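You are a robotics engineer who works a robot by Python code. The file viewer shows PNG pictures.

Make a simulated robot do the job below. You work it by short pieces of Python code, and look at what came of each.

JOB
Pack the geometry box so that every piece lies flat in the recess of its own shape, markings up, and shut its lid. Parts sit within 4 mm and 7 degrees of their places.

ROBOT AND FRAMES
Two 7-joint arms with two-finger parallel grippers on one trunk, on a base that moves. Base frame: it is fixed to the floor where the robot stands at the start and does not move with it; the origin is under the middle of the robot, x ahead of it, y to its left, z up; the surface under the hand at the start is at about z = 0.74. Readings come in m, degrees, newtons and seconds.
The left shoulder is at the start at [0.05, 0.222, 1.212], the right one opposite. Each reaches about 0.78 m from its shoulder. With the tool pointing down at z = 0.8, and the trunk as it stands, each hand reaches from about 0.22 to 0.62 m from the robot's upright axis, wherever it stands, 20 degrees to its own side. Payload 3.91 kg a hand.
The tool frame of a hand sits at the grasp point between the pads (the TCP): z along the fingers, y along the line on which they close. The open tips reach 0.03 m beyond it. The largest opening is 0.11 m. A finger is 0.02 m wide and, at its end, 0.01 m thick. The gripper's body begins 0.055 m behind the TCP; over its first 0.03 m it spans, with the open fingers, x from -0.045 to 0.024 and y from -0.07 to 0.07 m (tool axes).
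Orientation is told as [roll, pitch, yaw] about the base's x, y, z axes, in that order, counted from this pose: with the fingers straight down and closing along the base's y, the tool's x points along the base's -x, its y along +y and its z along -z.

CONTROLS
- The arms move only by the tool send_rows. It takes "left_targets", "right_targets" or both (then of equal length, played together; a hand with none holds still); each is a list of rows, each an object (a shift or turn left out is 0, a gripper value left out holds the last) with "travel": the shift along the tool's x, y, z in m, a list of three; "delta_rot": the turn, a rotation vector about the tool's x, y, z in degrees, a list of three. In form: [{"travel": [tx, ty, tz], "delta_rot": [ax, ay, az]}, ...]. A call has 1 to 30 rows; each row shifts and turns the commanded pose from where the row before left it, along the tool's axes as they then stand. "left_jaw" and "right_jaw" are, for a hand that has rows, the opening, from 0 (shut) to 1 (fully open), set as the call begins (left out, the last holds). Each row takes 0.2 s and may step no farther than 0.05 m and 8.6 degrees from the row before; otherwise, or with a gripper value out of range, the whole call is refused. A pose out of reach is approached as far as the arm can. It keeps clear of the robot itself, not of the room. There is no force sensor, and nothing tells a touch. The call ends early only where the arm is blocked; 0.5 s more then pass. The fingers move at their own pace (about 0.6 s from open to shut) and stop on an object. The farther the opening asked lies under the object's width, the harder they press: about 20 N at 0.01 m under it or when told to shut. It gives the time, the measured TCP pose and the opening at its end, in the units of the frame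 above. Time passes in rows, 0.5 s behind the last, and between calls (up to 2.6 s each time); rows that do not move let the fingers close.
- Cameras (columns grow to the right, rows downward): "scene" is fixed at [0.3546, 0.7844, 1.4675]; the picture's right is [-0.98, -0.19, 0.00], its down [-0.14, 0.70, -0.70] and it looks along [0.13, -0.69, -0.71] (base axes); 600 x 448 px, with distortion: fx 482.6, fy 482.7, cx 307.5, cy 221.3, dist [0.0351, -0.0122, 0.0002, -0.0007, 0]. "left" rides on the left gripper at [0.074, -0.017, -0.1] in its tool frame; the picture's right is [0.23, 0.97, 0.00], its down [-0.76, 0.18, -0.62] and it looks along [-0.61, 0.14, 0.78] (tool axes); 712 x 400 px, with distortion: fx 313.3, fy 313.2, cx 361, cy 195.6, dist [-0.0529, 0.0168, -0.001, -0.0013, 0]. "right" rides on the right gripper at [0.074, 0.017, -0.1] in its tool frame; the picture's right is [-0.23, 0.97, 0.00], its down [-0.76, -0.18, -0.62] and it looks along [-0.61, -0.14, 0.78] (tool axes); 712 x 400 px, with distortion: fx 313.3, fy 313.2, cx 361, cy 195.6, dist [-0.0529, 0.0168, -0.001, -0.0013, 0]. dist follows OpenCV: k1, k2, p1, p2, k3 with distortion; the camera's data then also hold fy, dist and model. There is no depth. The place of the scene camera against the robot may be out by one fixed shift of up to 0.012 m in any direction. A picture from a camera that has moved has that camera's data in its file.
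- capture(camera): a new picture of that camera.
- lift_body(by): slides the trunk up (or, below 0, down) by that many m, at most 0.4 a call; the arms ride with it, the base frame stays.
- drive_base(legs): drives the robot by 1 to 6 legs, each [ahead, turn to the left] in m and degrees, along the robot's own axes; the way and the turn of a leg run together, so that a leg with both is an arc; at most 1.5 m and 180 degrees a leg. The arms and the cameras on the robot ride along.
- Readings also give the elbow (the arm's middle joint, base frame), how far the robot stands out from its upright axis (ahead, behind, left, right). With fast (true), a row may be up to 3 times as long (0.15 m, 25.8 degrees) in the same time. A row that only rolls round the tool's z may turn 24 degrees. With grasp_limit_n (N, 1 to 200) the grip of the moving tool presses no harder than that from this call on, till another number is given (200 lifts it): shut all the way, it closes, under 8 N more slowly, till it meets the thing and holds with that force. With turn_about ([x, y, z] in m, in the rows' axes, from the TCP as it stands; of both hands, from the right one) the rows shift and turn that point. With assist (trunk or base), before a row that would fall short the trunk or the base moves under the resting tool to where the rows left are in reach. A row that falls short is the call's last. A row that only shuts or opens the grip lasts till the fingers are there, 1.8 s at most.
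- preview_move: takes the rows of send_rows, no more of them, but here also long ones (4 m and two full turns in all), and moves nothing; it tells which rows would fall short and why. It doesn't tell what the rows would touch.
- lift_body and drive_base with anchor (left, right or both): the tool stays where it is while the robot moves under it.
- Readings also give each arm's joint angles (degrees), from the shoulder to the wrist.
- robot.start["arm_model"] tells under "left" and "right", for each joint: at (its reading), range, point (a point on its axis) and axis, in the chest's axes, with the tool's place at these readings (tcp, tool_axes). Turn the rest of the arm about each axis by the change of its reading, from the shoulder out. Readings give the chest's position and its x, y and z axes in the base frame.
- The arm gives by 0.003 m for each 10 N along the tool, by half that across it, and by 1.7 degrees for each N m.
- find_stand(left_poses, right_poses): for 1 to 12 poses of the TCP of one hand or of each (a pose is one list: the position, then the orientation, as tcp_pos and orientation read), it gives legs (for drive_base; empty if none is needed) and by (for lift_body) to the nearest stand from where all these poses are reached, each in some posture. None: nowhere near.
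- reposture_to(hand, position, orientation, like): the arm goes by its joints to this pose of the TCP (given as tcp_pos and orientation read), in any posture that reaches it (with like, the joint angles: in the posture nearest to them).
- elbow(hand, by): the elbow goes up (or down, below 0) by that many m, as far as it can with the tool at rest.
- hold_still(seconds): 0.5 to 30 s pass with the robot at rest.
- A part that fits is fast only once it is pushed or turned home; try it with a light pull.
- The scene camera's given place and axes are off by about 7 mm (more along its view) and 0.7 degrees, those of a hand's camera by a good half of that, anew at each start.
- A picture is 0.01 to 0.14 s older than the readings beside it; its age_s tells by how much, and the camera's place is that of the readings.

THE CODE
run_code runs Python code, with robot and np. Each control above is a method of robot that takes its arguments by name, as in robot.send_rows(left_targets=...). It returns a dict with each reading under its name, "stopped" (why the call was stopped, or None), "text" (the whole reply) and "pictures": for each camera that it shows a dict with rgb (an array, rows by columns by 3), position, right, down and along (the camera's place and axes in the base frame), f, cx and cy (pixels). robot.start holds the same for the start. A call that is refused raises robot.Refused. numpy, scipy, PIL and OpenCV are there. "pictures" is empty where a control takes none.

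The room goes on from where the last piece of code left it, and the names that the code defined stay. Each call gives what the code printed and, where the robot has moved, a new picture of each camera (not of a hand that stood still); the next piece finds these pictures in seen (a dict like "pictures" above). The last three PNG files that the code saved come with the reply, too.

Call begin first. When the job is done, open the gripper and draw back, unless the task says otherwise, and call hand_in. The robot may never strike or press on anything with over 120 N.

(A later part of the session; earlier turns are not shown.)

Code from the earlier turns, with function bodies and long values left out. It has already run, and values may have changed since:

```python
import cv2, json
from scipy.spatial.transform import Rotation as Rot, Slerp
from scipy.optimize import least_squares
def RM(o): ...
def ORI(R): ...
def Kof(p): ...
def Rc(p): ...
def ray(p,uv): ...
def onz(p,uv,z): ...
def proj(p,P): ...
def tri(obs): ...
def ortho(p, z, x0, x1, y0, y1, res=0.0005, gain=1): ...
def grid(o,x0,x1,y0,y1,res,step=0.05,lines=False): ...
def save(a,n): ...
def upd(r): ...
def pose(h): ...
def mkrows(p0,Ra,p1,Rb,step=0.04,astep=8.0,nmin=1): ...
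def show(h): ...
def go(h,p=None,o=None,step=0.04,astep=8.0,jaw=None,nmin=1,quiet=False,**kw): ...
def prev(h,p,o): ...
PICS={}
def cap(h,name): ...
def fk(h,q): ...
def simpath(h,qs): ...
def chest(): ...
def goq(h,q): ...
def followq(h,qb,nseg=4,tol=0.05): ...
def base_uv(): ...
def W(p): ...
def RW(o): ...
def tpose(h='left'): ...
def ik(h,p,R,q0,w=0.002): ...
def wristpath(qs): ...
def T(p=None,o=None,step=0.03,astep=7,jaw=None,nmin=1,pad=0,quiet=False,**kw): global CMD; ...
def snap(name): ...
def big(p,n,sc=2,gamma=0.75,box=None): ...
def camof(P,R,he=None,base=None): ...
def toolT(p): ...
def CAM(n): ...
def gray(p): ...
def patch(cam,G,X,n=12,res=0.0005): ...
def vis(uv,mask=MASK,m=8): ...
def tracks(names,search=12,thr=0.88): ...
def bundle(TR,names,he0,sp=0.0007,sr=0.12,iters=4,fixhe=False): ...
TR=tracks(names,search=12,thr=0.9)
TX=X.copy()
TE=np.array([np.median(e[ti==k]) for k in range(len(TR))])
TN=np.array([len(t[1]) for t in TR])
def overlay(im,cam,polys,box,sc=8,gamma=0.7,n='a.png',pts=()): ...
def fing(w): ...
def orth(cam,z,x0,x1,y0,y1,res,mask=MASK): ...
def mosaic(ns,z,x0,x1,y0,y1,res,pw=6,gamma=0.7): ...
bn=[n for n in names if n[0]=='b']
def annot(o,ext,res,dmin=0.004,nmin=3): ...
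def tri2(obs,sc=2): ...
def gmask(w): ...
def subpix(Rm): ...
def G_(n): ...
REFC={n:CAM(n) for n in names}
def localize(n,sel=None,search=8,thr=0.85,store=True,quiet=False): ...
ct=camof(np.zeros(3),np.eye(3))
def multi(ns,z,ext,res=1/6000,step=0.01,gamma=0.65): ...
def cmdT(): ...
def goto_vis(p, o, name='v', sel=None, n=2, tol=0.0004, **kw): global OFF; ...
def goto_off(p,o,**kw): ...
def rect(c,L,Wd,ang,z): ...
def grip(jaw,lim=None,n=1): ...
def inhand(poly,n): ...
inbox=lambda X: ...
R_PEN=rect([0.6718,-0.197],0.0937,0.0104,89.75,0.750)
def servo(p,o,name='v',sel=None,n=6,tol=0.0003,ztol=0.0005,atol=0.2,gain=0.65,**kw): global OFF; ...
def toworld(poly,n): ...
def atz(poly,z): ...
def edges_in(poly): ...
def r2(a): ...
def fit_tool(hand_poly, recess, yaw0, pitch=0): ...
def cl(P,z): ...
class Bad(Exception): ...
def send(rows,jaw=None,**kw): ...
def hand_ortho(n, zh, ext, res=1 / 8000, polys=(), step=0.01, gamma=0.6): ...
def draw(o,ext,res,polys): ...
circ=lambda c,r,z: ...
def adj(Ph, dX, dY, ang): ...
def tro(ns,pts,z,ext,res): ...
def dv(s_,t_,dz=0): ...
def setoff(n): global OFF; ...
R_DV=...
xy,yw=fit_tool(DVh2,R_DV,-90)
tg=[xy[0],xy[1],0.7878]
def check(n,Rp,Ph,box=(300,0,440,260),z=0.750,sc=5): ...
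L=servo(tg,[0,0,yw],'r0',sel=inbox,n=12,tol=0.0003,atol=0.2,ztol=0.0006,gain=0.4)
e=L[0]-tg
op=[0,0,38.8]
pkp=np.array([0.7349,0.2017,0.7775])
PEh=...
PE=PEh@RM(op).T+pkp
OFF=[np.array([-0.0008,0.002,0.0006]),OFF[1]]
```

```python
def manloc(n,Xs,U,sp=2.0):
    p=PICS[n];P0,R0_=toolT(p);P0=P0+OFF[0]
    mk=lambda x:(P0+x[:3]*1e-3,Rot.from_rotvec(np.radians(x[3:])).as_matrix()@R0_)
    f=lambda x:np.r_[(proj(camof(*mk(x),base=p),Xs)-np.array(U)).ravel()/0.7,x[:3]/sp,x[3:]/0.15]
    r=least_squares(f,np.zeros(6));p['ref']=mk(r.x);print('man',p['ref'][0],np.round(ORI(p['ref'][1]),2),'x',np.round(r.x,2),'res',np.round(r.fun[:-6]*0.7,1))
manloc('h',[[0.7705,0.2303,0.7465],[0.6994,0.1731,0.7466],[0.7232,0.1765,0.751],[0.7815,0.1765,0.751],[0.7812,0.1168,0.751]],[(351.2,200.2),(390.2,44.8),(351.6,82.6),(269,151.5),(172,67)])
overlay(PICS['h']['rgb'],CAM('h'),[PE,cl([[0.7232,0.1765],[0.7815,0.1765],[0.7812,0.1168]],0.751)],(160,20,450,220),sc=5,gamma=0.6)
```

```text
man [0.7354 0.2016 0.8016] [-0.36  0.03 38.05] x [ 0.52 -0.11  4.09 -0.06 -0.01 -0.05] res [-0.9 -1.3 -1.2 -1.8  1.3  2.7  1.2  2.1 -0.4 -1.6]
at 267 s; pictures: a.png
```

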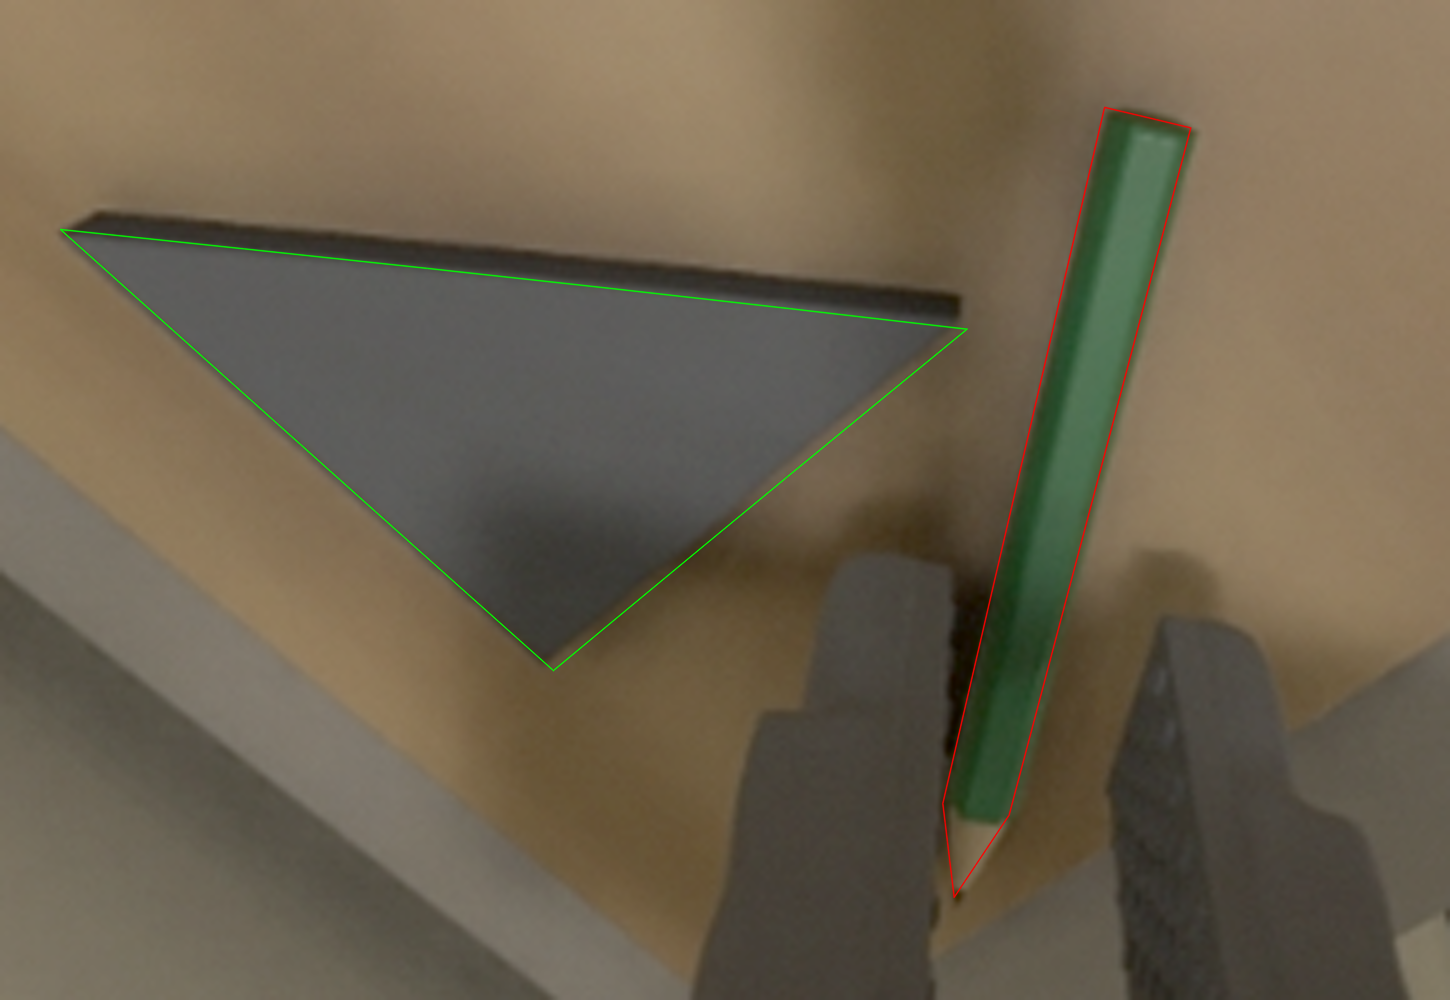

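```python
goto_off([0.7347,0.2017,0.776],[0,0,39.4],step=0.008,pad=2);snap('g0')
grip(0,7,4)
snap('g1')
goto_off([0.7347,0.2017,0.806],[0,0,39.4],step=0.008,pad=1);snap('g2')
ext=(-0.055,0.055,-0.018,0.018)
save(np.hstack([hand_ortho(n,0.0305,ext,polys=[PEh]) for n in('g0','g1','g2')]),'a.png')
```

```text
T [0.7375 0.2023 0.7765] [-0.2  0.  39.1] err [2.  2.6 1.1] [ 0.11 -0.14 -0.15] w 0.0181 j [105, 125, -122, 97, 78, -71, 68]
grip w 0.0074 t 270.0
T [0.7369 0.2004 0.807 ] [-0.3  0.  39.1] err [1.4 0.7 1.6] [ 0.03 -0.2  -0.15] w 0.0074 j [102, 126, -115, 100, 79, -76, 68]
at 271 s; pictures: scene, left, a.png
```

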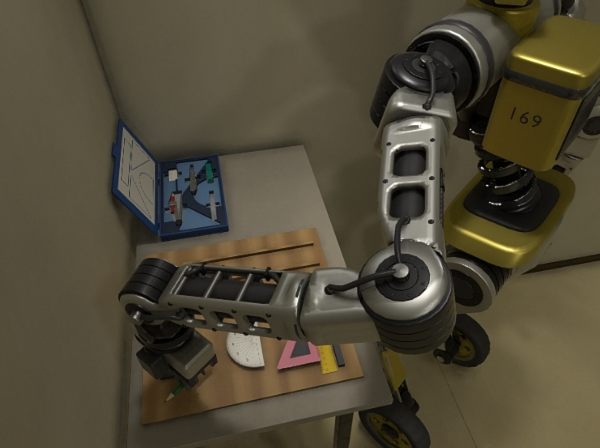

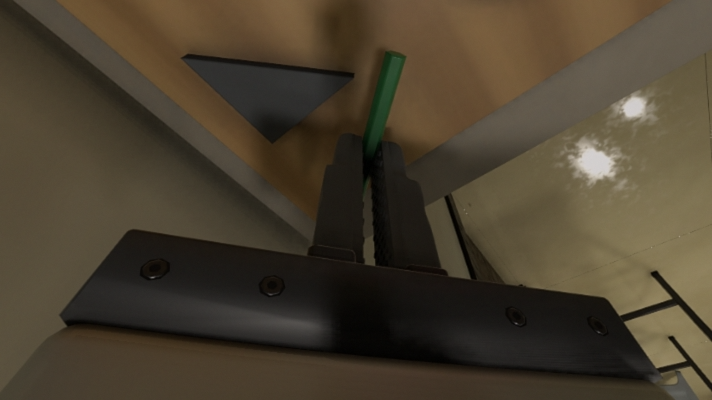

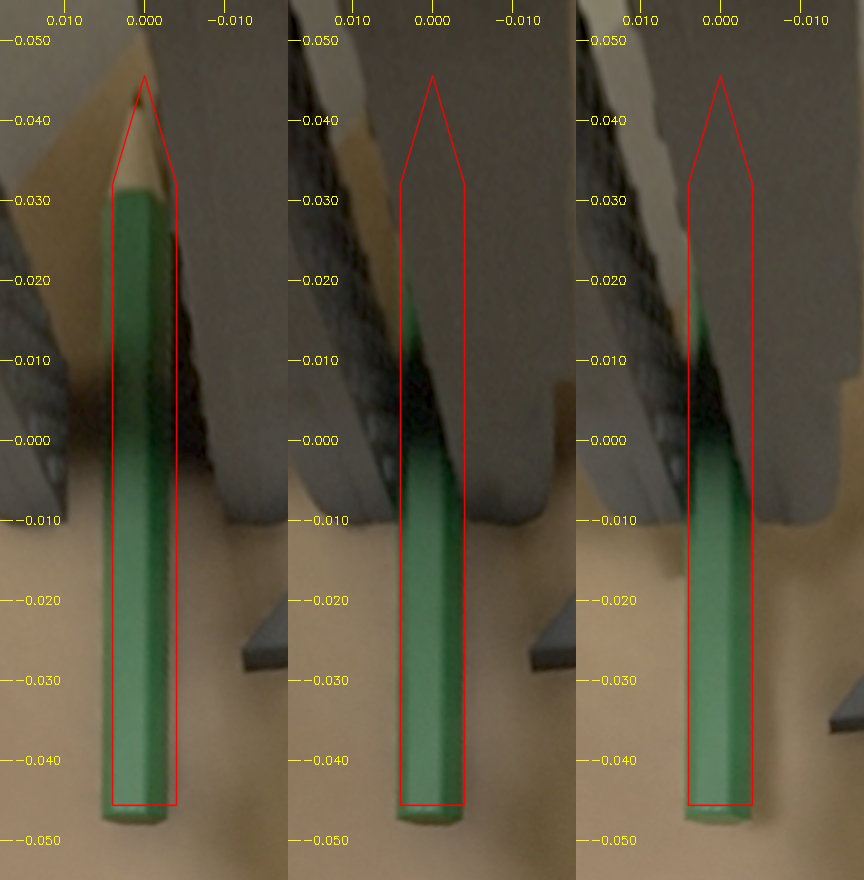

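```python
PEh2=adj(PEh,-0.0016,0.0003,0)
xy,yw=fit_tool(PEh2,R_PEN,-90)
goto_off([0.72,0.18,0.84],[0,0,30])
goto_off([0.70,0.03,0.84],[0,0,-20])
goto_off([0.68,-0.12,0.84],[0,0,-70])
goto_off([xy[0],xy[1],0.83],[0,0,yw])
servo([xy[0],xy[1],0.803],[0,0,yw],'h',sel=inbox,n=2,tol=0.0007,ztol=0.001,step=0.015)
tg=[xy[0],xy[1],0.7878]
servo(tg,[0,0,yw],'r0',sel=inbox,step=0.008,n=10,tol=0.0003,atol=0.2,ztol=0.0006,gain=0.5)
check('r0',R_PEN,PEh2)
ext=(0.66,0.685,-0.25,-0.145)
o=[draw(grid(np.clip((mosaic(bn,z,*ext,1/14000,gamma=0.6).astype(float)-40)*2.0,0,255).astype(np.uint8),*ext,1/14000,0.005),ext,1/14000,[R_PEN]) for z in(0.750,0.753)]
save(np.vstack(o),'b.png')
```

```text
fit [ 671.4931 -198.5994  -90.25  ] clear [1.25 1.2  1.25 1.2 ]
T [0.7206 0.1792 0.842 ] [-0.3 -0.1 29.7] err [-0.2  1.2  2.6] [ 0.05 -0.25 -0.15] w 0.0074 j [101, 128, -109, 108, 80, -82, 64]
T [0.6996 0.0312 0.8403] [ -0.1  -0.1 -20.2] err [-1.2  3.2  0.9] [ 0.14 -0.07 -0.05] w 0.0074 j [100, 108, -114, 119, 79, -78, 45]
T [ 0.68   -0.1193  0.8391] [ -0.2  -0.2 -70.4] err [-0.8  2.7 -0.3] [ 0.01  0.11 -0.25] w 0.0074 j [96, 77, -114, 114, 83, -73, 19]
T [ 0.6699 -0.1981  0.8302] [  0.1  -0.1 -90.8] err [-2.4  2.5  0.8] [ 0.16 -0.11 -0.4 ] w 0.0074 j [97, 60, -117, 104, 88, -69, 5]
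   miss mm [-2.17  1.18 -0.6 ] deg [-0.05 -0.02 -0.5 ] w 0.0074
   miss mm [ 0.11  0.12 -0.12] deg [-0.15 -0.1   0.17] w 0.0074
   miss mm [-0.01  0.13 -0.69] deg [ 0.03 -0.   -0.48] w 0.0074
   miss mm [-0.39  0.39  0.85] deg [-0.05 -0.01 -0.01] w 0.0074
   miss mm [ 0.74  0.1  -0.36] deg [-0.05 -0.01 -0.  ] w 0.0074
   miss mm [-0.11  0.27  0.16] deg [-0.05 -0.11 -0.  ] w 0.0074
clear [1.01 1.25 1.49 1.14]
at 282 s; pictures: scene, left, a.png, b.png
```

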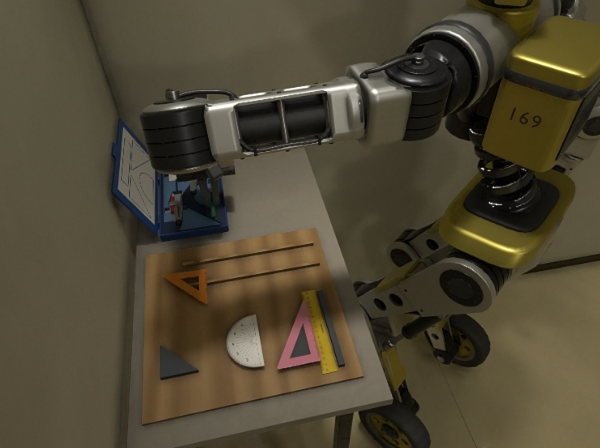

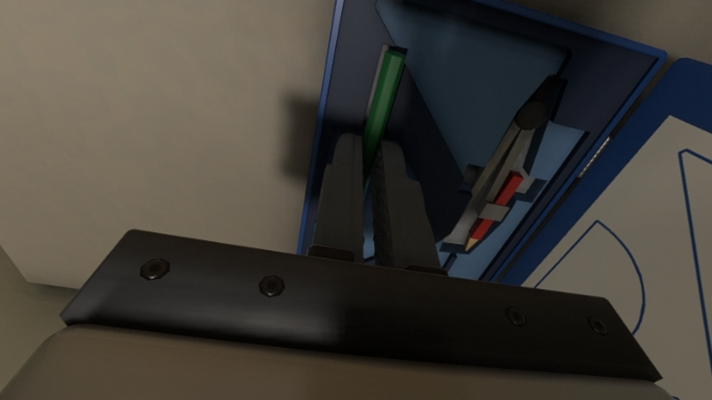

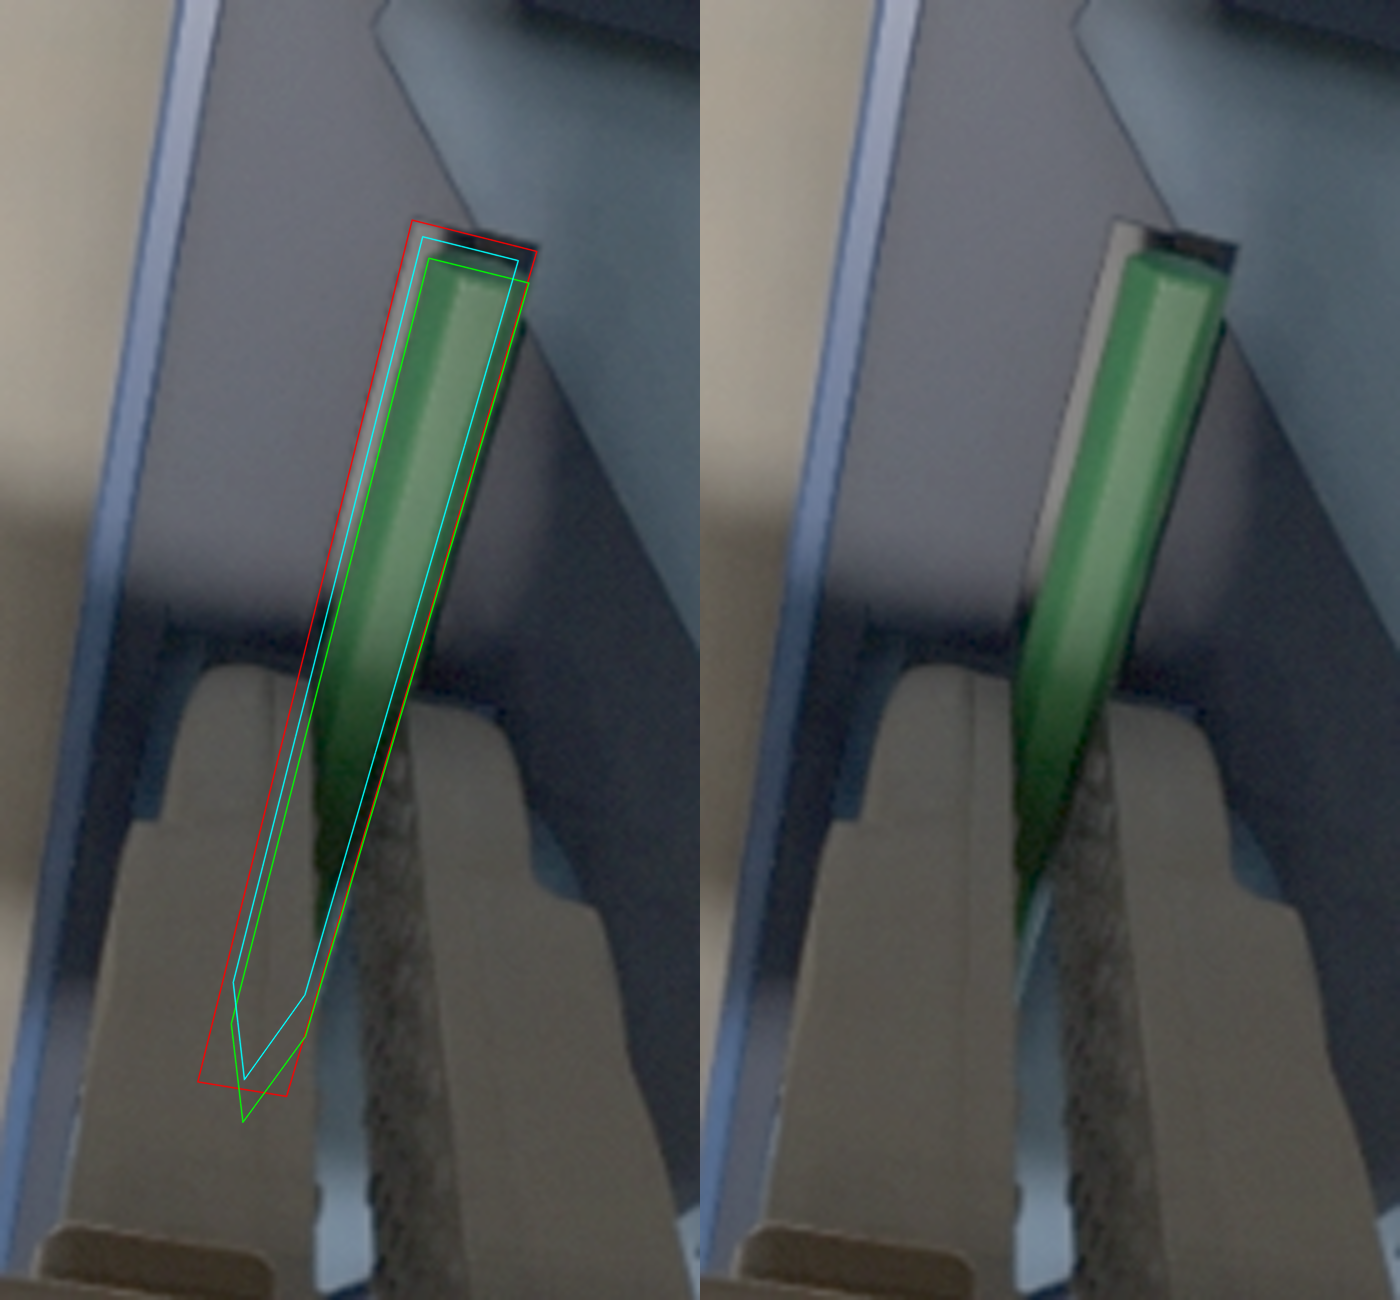

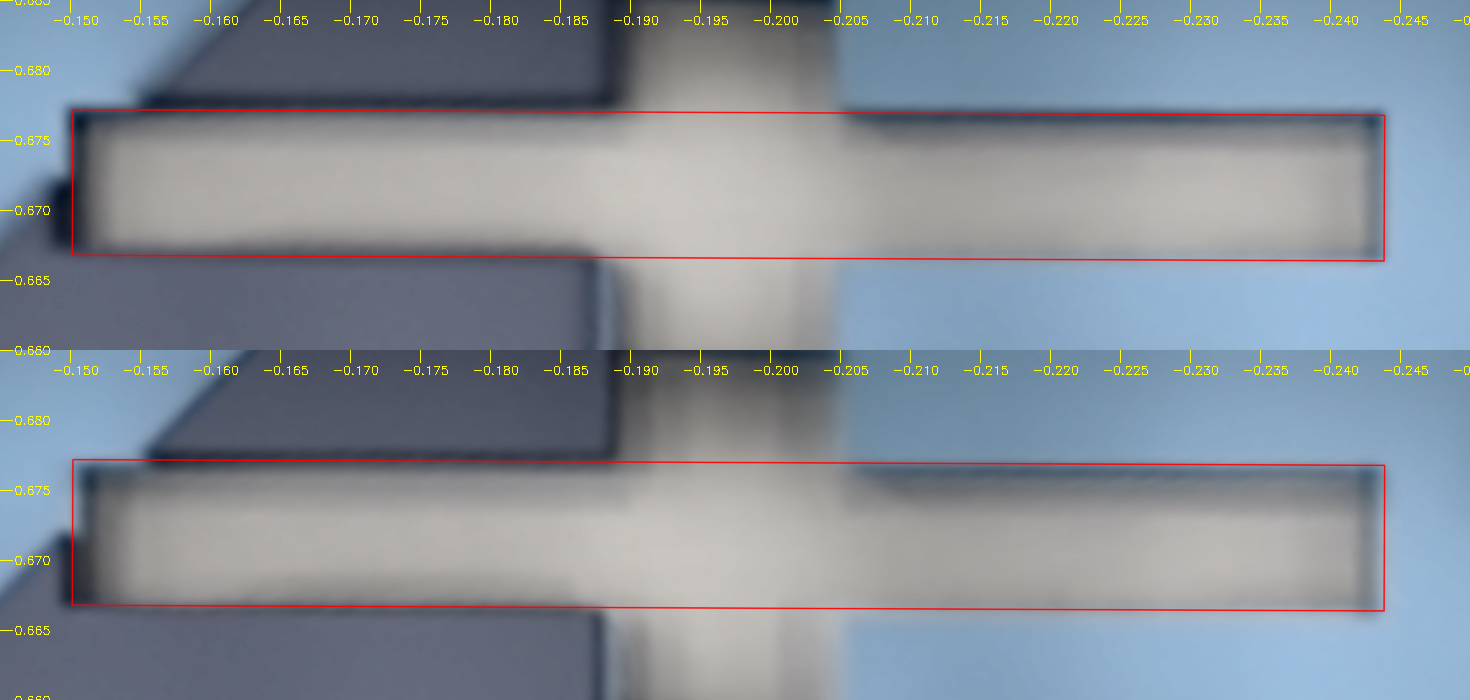

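```python
grip(0.0125/0.11,None,3)
snap('r1')
goto_off([tg[0],tg[1],0.81],[0,0,yw],step=0.01)
goto_off([0.70,-0.205,0.835],[0,0,-90],jaw=1.0,pad=2);snap('c0');localize('c0',sel=inbox)
goto_off([0.70,-0.27,0.835],[0,0,-90],pad=2);snap('c1');localize('c1',sel=inbox)
goto_off([0.70,-0.27,0.835],[0,0,0],pad=2);snap('c2');localize('c2',sel=inbox)
goto_off([0.70,-0.19,0.835],[0,0,0],pad=2);snap('c3');localize('c3',sel=inbox)
ext=(0.645,0.785,-0.365,-0.125)
def ov(ns,z,ext,res=1/6000,gain=1.5):
    o=mosaic(ns,z,*ext,res,pw=1,gamma=0.6);return np.clip((o.astype(float)-25)*gain,0,255).astype(np.uint8)
save(grid(ov(['c0','c1','c2','c3'],0.748,ext),*ext,1/6000,0.02),'a.png')
big(PICS['c3'],'b.png',gamma=0.6)
```

```text
grip w 0.0121 t 282.7
T [ 0.671  -0.1981  0.8103] [  0.1  -0.1 -90.2] err [-2.6  4.   0.5] [-0.1  -0.34 -0.2 ] w 0.0121 j [94, 59, -116, 103, 86, -67, 5]
T [ 0.7003 -0.2061  0.8351] [  0.   -0.3 -90.2] err [-1.8  2.4  0.3] [-0.3  -0.24 -0.45] w 0.1099 j [95, 59, -114, 97, 90, -70, 0]
loc c0 n 123 med 0.37 tcp [ 0.6991 -0.2054  0.836 ] vs cmd mm [-3.   3.1  1.2] rot [ 0.04  0.02 -0.03] ori [ -0.   -0.3 -90.2]
T [ 0.6996 -0.2706  0.8344] [ -0.1   0.  -90.1] err [-2.4  2.9 -0.4] [ 0.   -0.14 -0.35] w 0.1099 j [92, 47, -111, 84, 94, -71, -1]
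loc c1 n 117 med 0.33 tcp [ 0.6992 -0.2709  0.8348] vs cmd mm [-2.8  2.6 -0.1] rot [0.05 0.04 0.11] ori [ -0.1   0.  -90. ]
T [ 0.7001 -0.2705  0.834 ] [0.1 0.  0.2] err [-1.9  3.  -0.8] [ 0.1  -0.24 -0.05] w 0.1099 j [95, 46, -114, 85, 95, -69, 89]
loc c2 n 129 med 0.30 tcp [ 0.6997 -0.2711  0.8346] vs cmd mm [-2.3  2.3 -0.2] rot [-0.05 -0.   -0.01] ori [ 0.1 -0.   0.2]
T [ 0.7007 -0.1914  0.8375] [-0.1  0.   0. ] err [-1.3  2.1  2.7] [-0.1  -0.24 -0.25] w 0.1099 j [99, 61, -118, 100, 91, -69, 89]
loc c3 n 112 med 0.50 tcp [ 0.6994 -0.1915  0.8365] vs cmd mm [-2.6  2.   1.6] rot [ 0.02  0.01 -0.01] ori [-0.1  0.  -0. ]
at 290 s; pictures: scene, left, a.png, b.png
```

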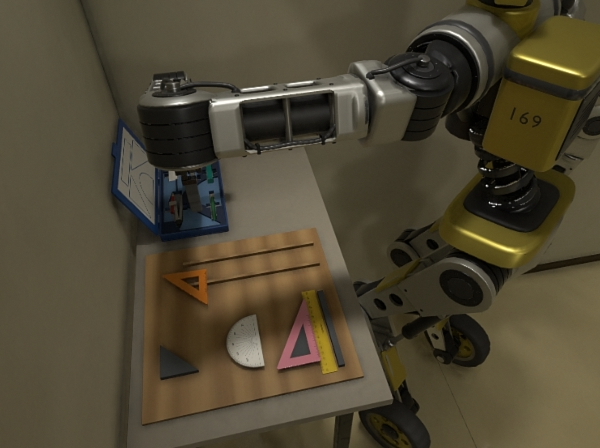

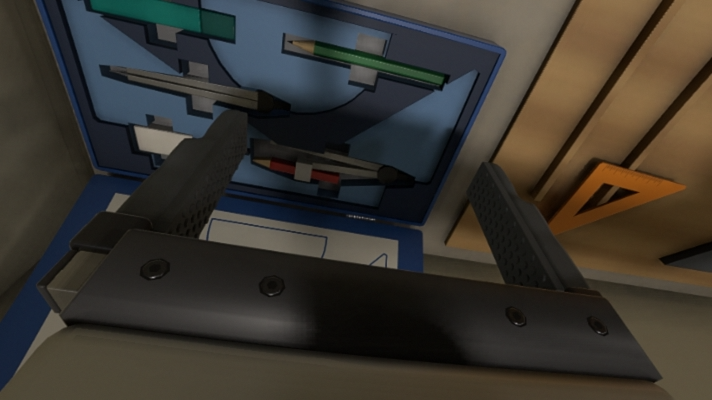

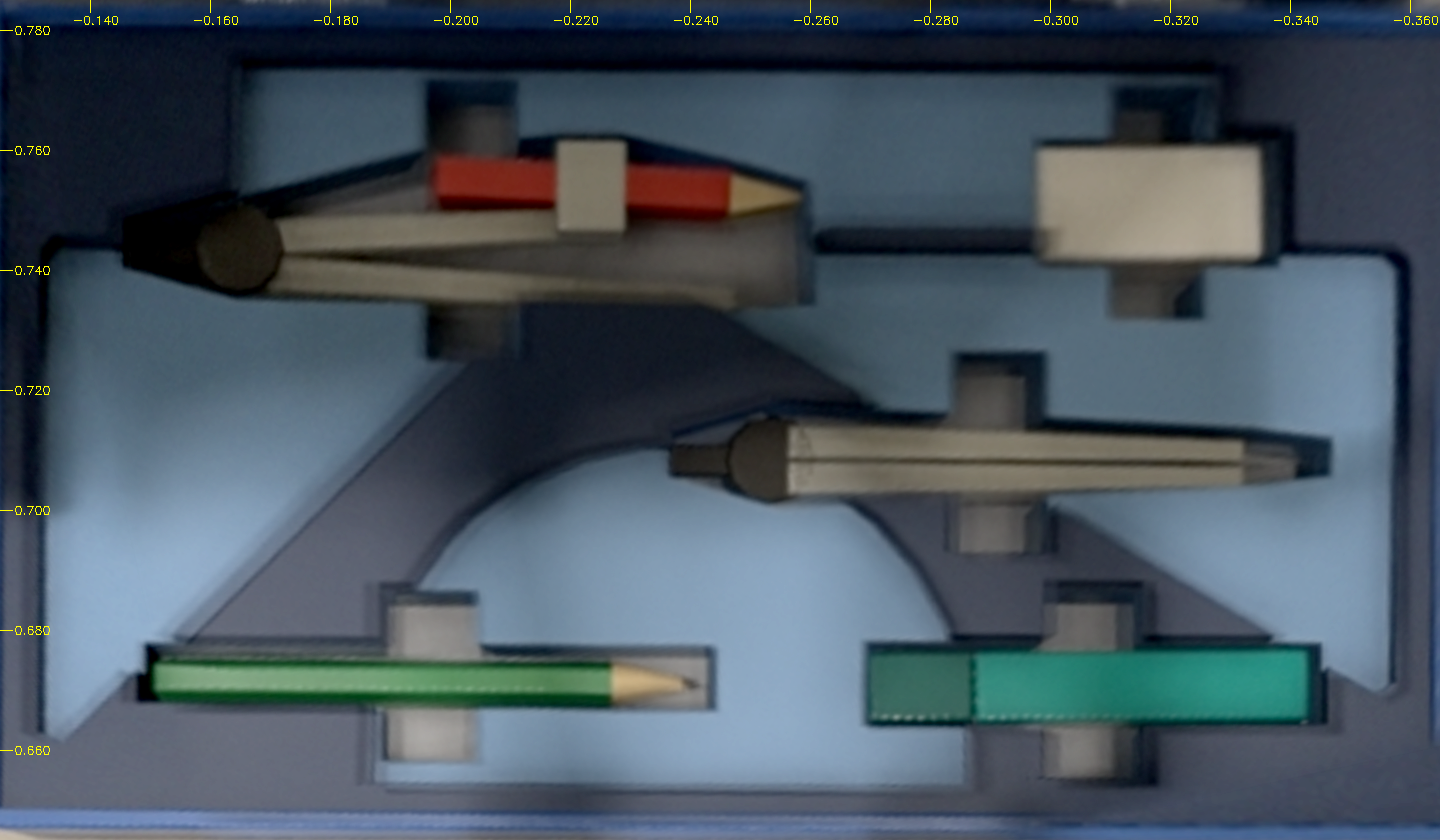

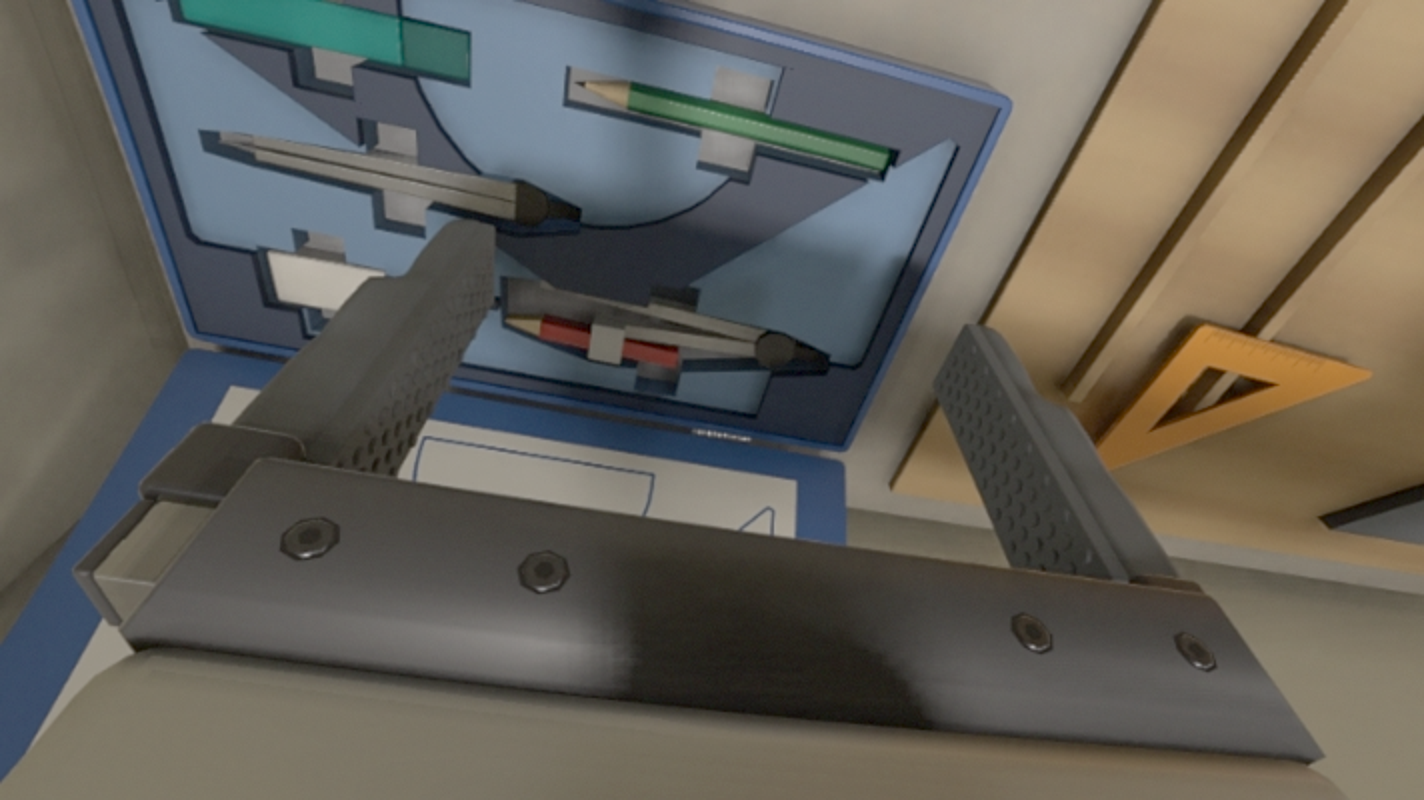

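```python
R_OR=cl([(0.6625,-0.1333),(0.6605,-0.1378),(0.7385,-0.2165),(0.742,-0.2145),(0.7422,-0.1365),(0.7392,-0.1335)],0.753)
R_PK=cl([(0.670,-0.3557),(0.6685,-0.353),(0.7385,-0.2315),(0.7415,-0.2325),(0.7412,-0.3535),(0.739,-0.3557)],0.753)
R_RU=rect([0.759,-0.2452],0.1616,0.0255,89.7,0.753)
arc=[(0.6608+0.049*np.sin(a),-0.2367+0.049*np.cos(a)) for a in np.radians(np.arange(0,181,10))]
R_PR=cl([(0.6537,-0.1877)]+arc+[(0.6535,-0.2857)],0.753)
ext=(0.645,0.785,-0.365,-0.125);res=1/7000
al=bn+['c0','c1','c2','c3']
save(draw(grid(np.clip((mosaic(al,0.753,*ext,res,pw=4,gamma=0.55).astype(float)-45)*2.0,0,255).astype(np.uint8),*ext,res,0.02),ext,res,[R_OR,R_PK,R_RU,R_PR]),'a.png')
ext=(0.685,0.79,-0.035,0.065)
save(np.hstack(multi(['p1','p8','c3'],0.7535,ext,1/6000)),'b.png')
ext=(0.61,0.685,0.085,0.205)
o=multi(['p4','p6','p7','d1'],0.7535,ext,1/7000);save(np.vstack([np.hstack(o[:2]),np.hstack(o[2:])]),'c.png')
```

```text
at 290 s; pictures: a.png, b.png, c.png
```

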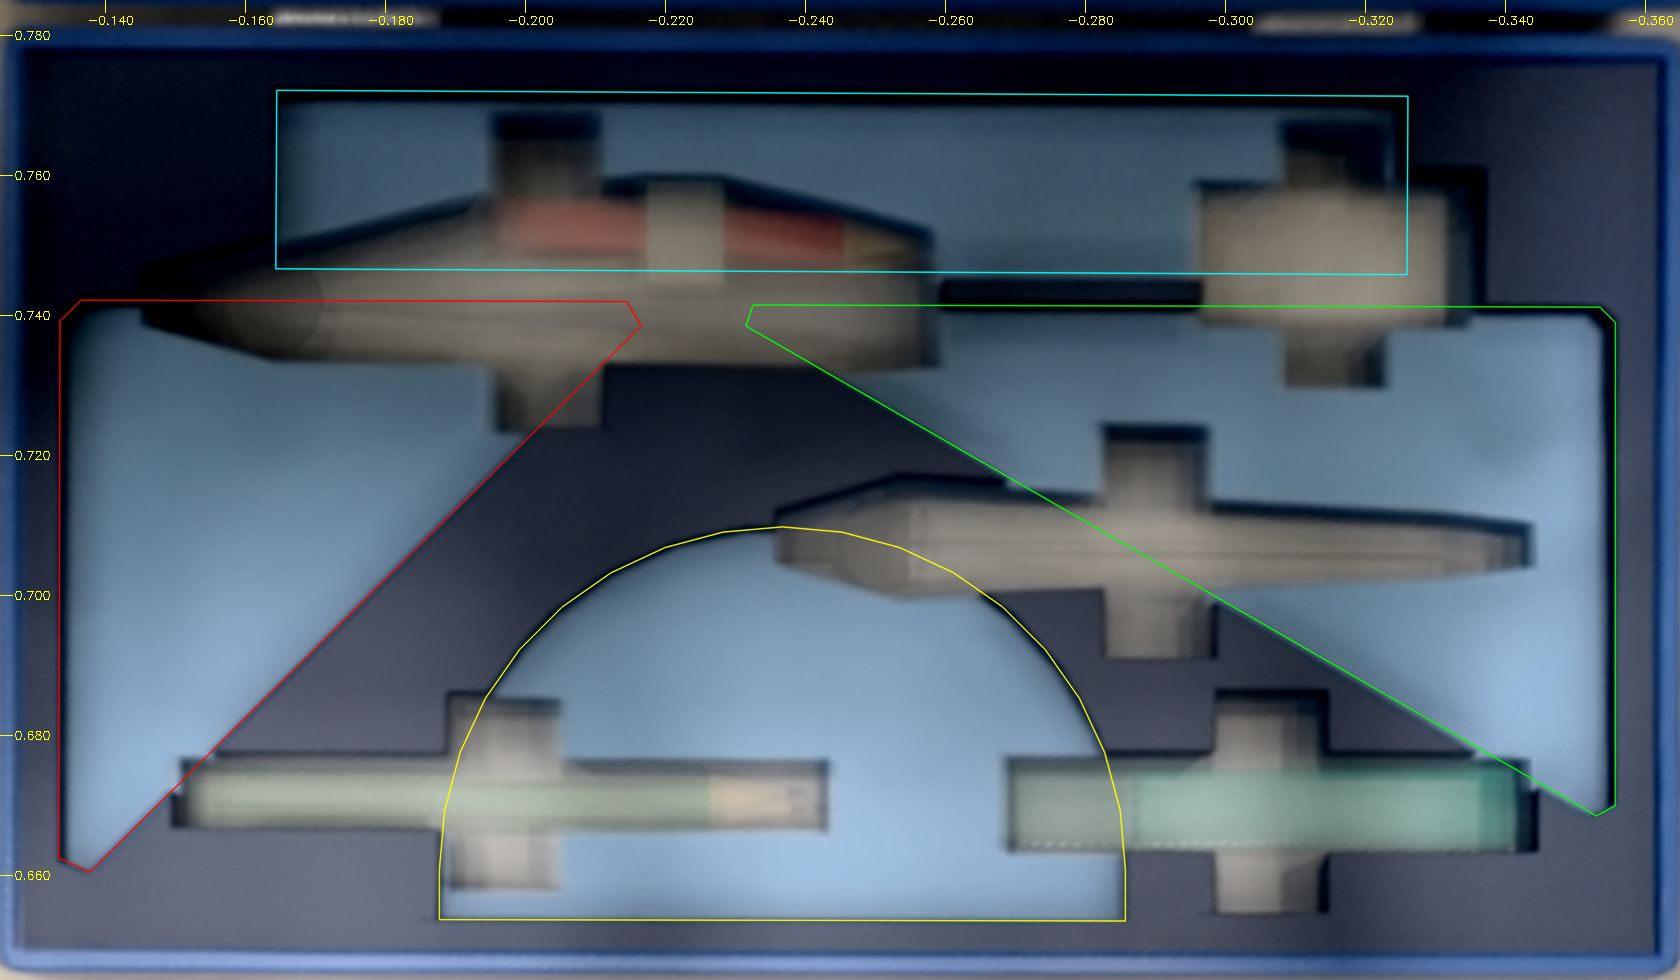

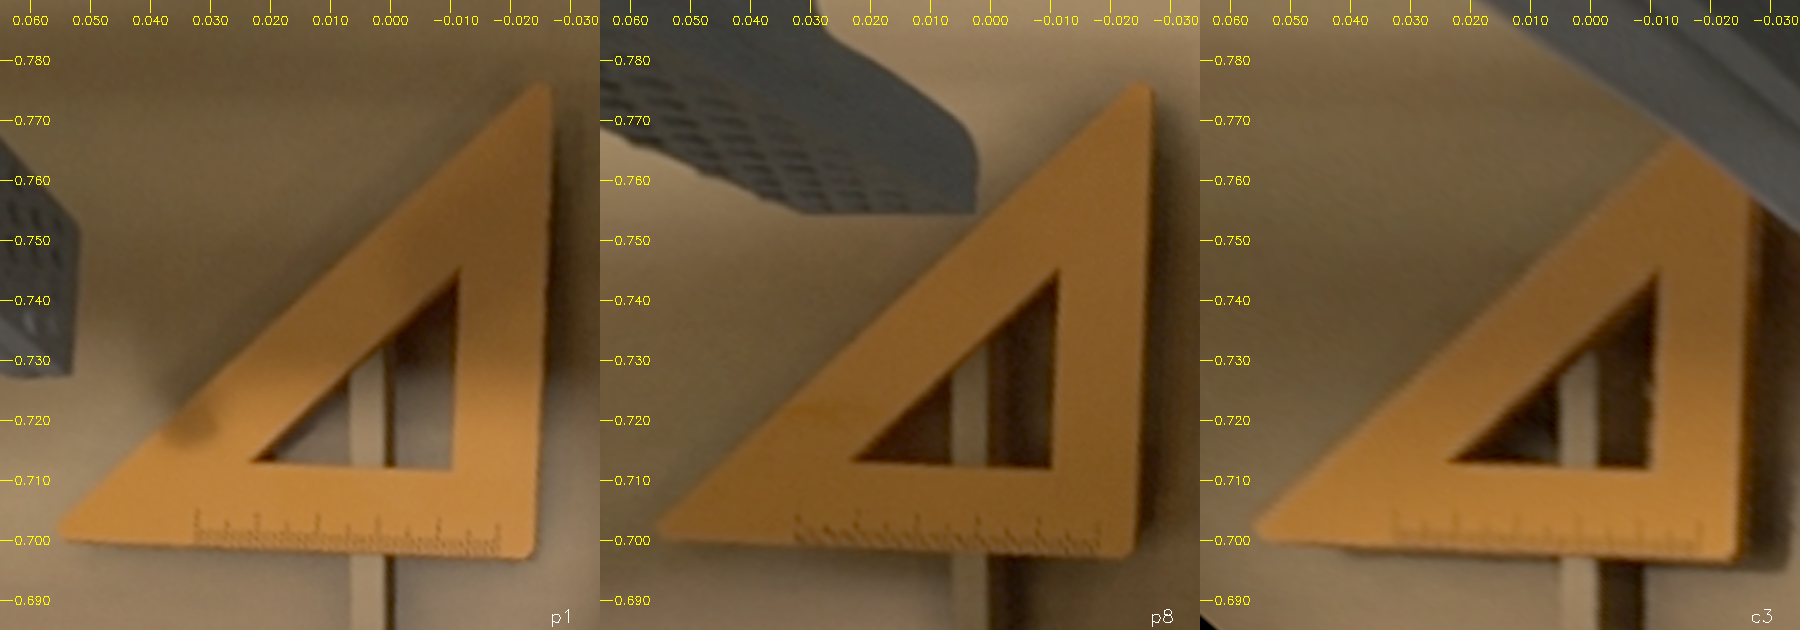

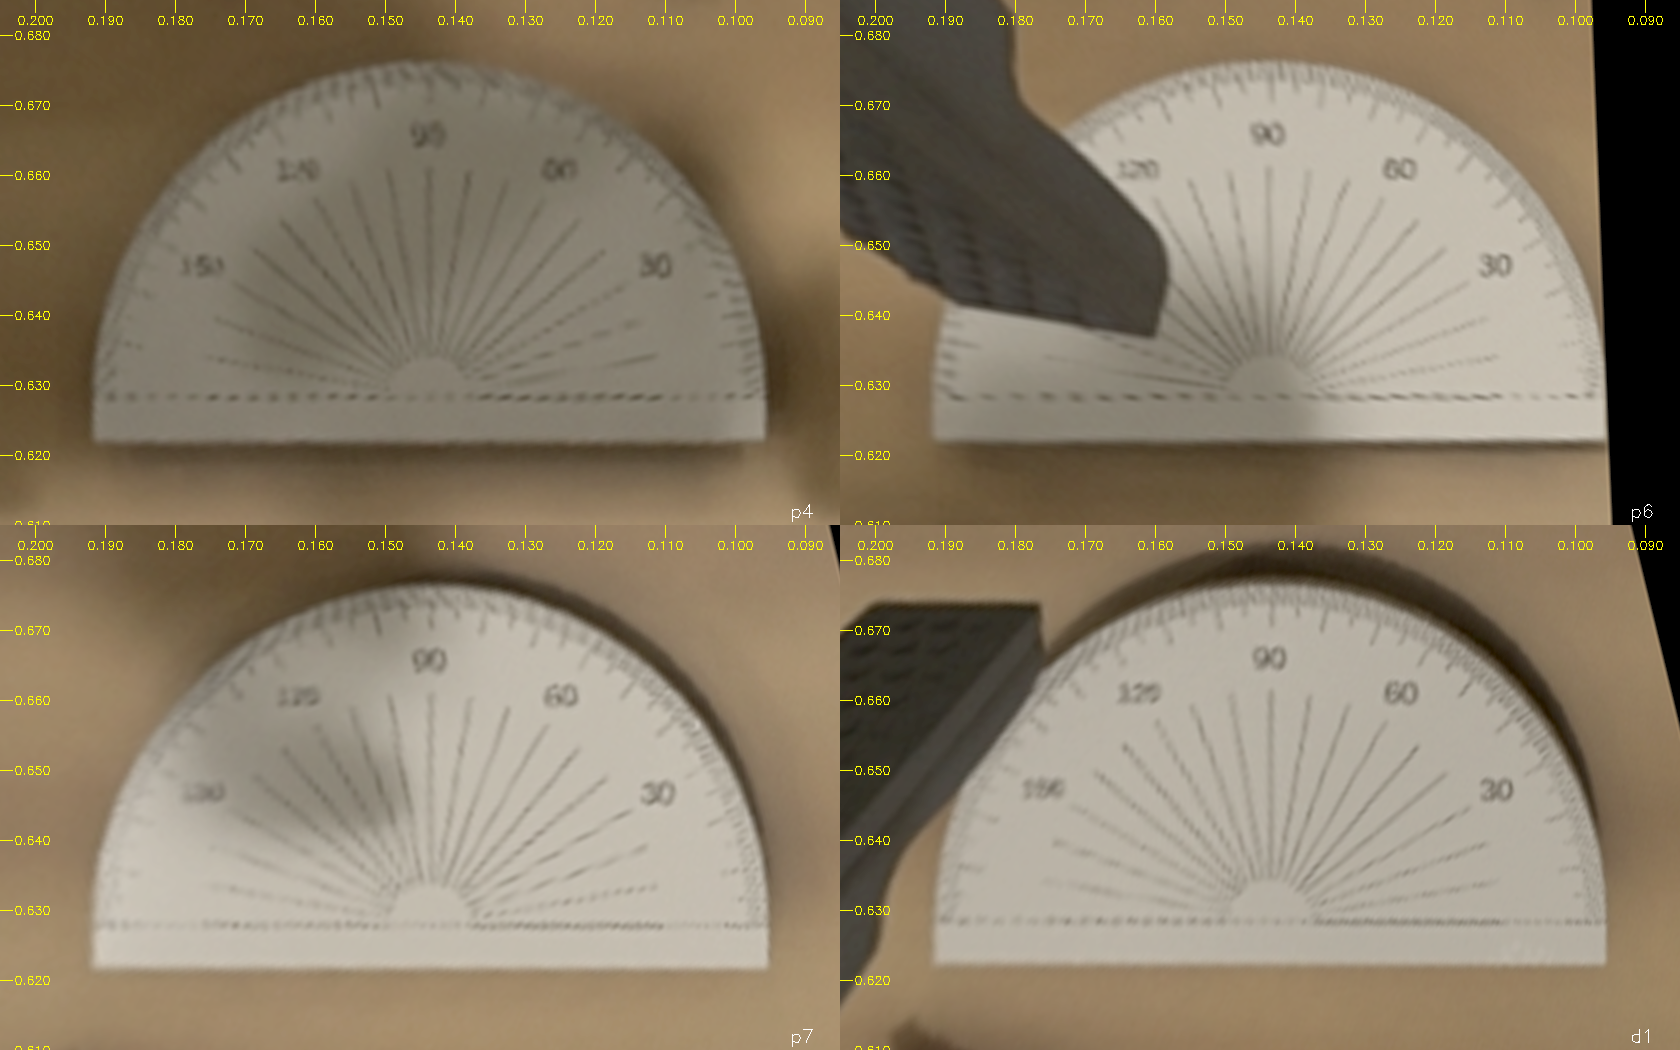

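```python
arc=[(0.6282+0.048*np.sin(a),0.1437+0.048*np.cos(a)) for a in np.radians(np.arange(0,181,10))]
PR=cl([(0.622,0.1917)]+arc+[(0.622,0.0957)],0.7535)
pk=np.array([0.6315,0.1437,0.7828]);o=[0,0,0]
grip(0.107/0.11,30,1)
goto_off([0.68,-0.08,0.84],o)
OFF=[np.array([-0.0005,0.002,0.001]),OFF[1]]
goto_off(pk+[0,0,0.05],o)
servo(pk+[0,0,0.02],o,'h',n=3,tol=0.0006,ztol=0.001,step=0.012);show('left');localize('h')
overlay(PICS['h']['rgb'],CAM('h'),[PR],(220,80,520,260),sc=5,gamma=0.6)
```

```text
grip w 0.1068 t 290.7
T [ 0.6814 -0.0832  0.8397] [-0.2 -0.1 -0.1] err [-0.7  0.3 -0.1] [-0.2  -0.34 -0.35] w 0.1068 j [101, 85, -118, 118, 82, -74, 85]
T [0.6317 0.1445 0.8336] [-0.2  0.  -0.1] err [-0.3  2.8  1.8] [-0.2  -0.24 -0.35] w 0.1068 j [97, 137, -112, 129, 74, -79, 46]
   miss mm [0.73 1.07 0.17] deg [ 0.07 -0.11  0.05] w 0.1068
few features 1
left [0.5238 0.3835 0.803 ] [-0.1, -0.1, 23.3] w 0.1068 j [93.2, 134.5, -117.3, 127.9, 72.3, -71.9, 49.1] elb [0.2697, 0.4845, 1.0893] t 295.9
few features 1
at 296 s; pictures: scene, left, a.png
```

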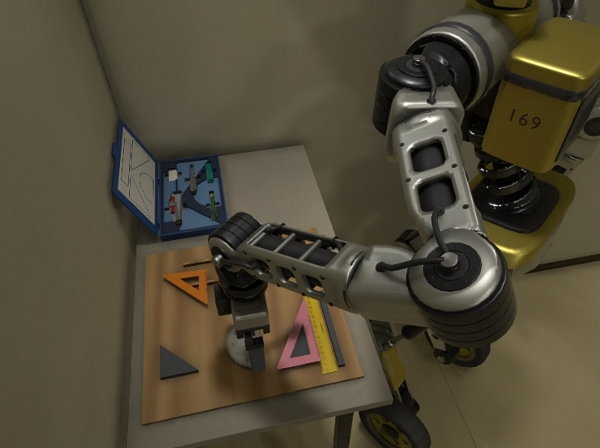

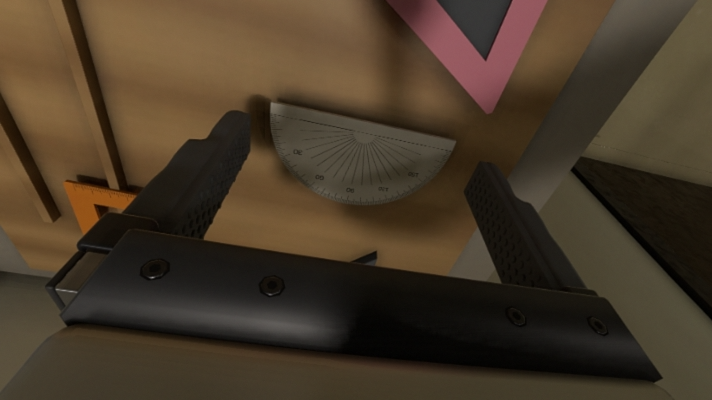

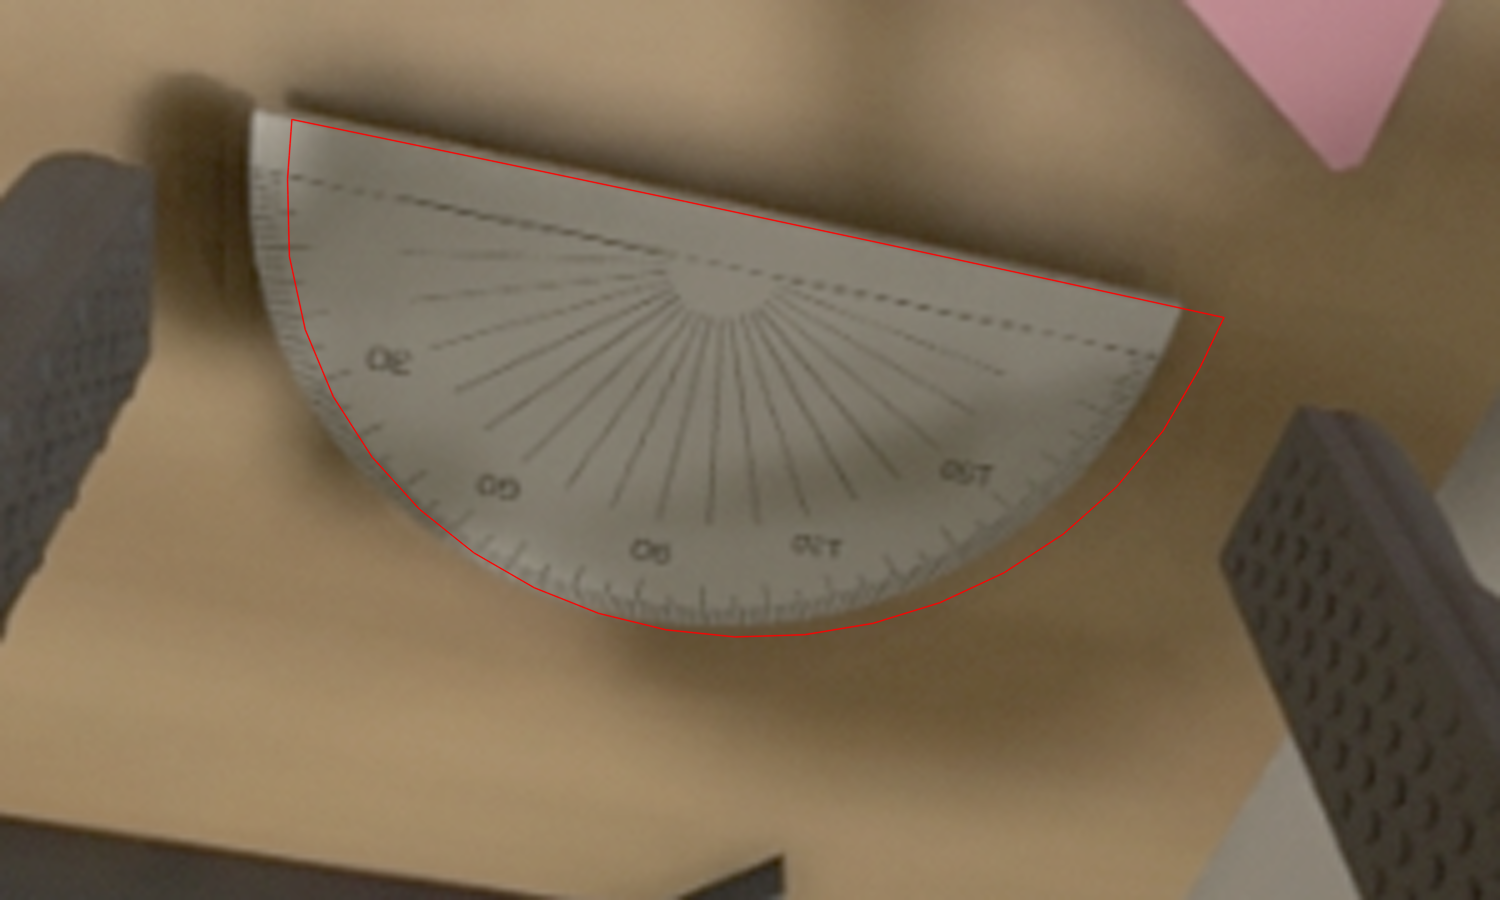

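```python
_toolT=toolT
def toolT(p):
    P,R=_toolT(p);return P+p.get('off',np.zeros(3)),R
_snap=snap
def snap(name):
    p=_snap(name);p['off']=OFF[0].copy();return p
def addtracks(refs,poly,z,nmax=25,grow=0.002):
    global TX,TE,TN
    N,D=edges_in(poly);k=0
    for n in refs:
        cam=REFC.setdefault(n,CAM(n));m=np.zeros((400,712),np.uint8)
        cv2.fillConvexPoly(m,proj(cam,poly).astype(np.int32),255);m=cv2.dilate(m,np.ones((7,7)))&cv2.erode(gmask(PICS[n]['w']),np.ones((21,21)))
        cs=cv2.goodFeaturesToTrack(cv2.GaussianBlur(G_(n),(0,0),0.8),nmax,0.02,8,mask=m,blockSize=5)
        if cs is None:continue
        for uv in cs.reshape(-1,2):
            if not vis(uv):continue
            X=onz(cam,uv,z)[0];TR.append((X,[(n,uv.astype(float))]));TX=np.vstack([TX,X]);TE=np.r_[TE,0.1];TN=np.r_[TN,3];k+=1
    print('added',k)
addtracks(['p4','p6'],PR,0.7535)
PICS['h']['off']=OFF[0].copy();print(OFF[0])
localize('h',thr=0.75);setoff('h')
overlay(PICS['h']['rgb'],CAM('h'),[PR],(220,80,520,260),sc=5,gamma=0.6)
```

```text
added 48
[0.0002 0.0031 0.0012]
loc h n 46 med 0.50 tcp [0.6314 0.145  0.8029] vs cmd mm [-0.3  0.9  0. ] rot [0.1  0.01 0.03] ori [ 0.  -0.1  0. ]
at 296 s; pictures: a.png
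```

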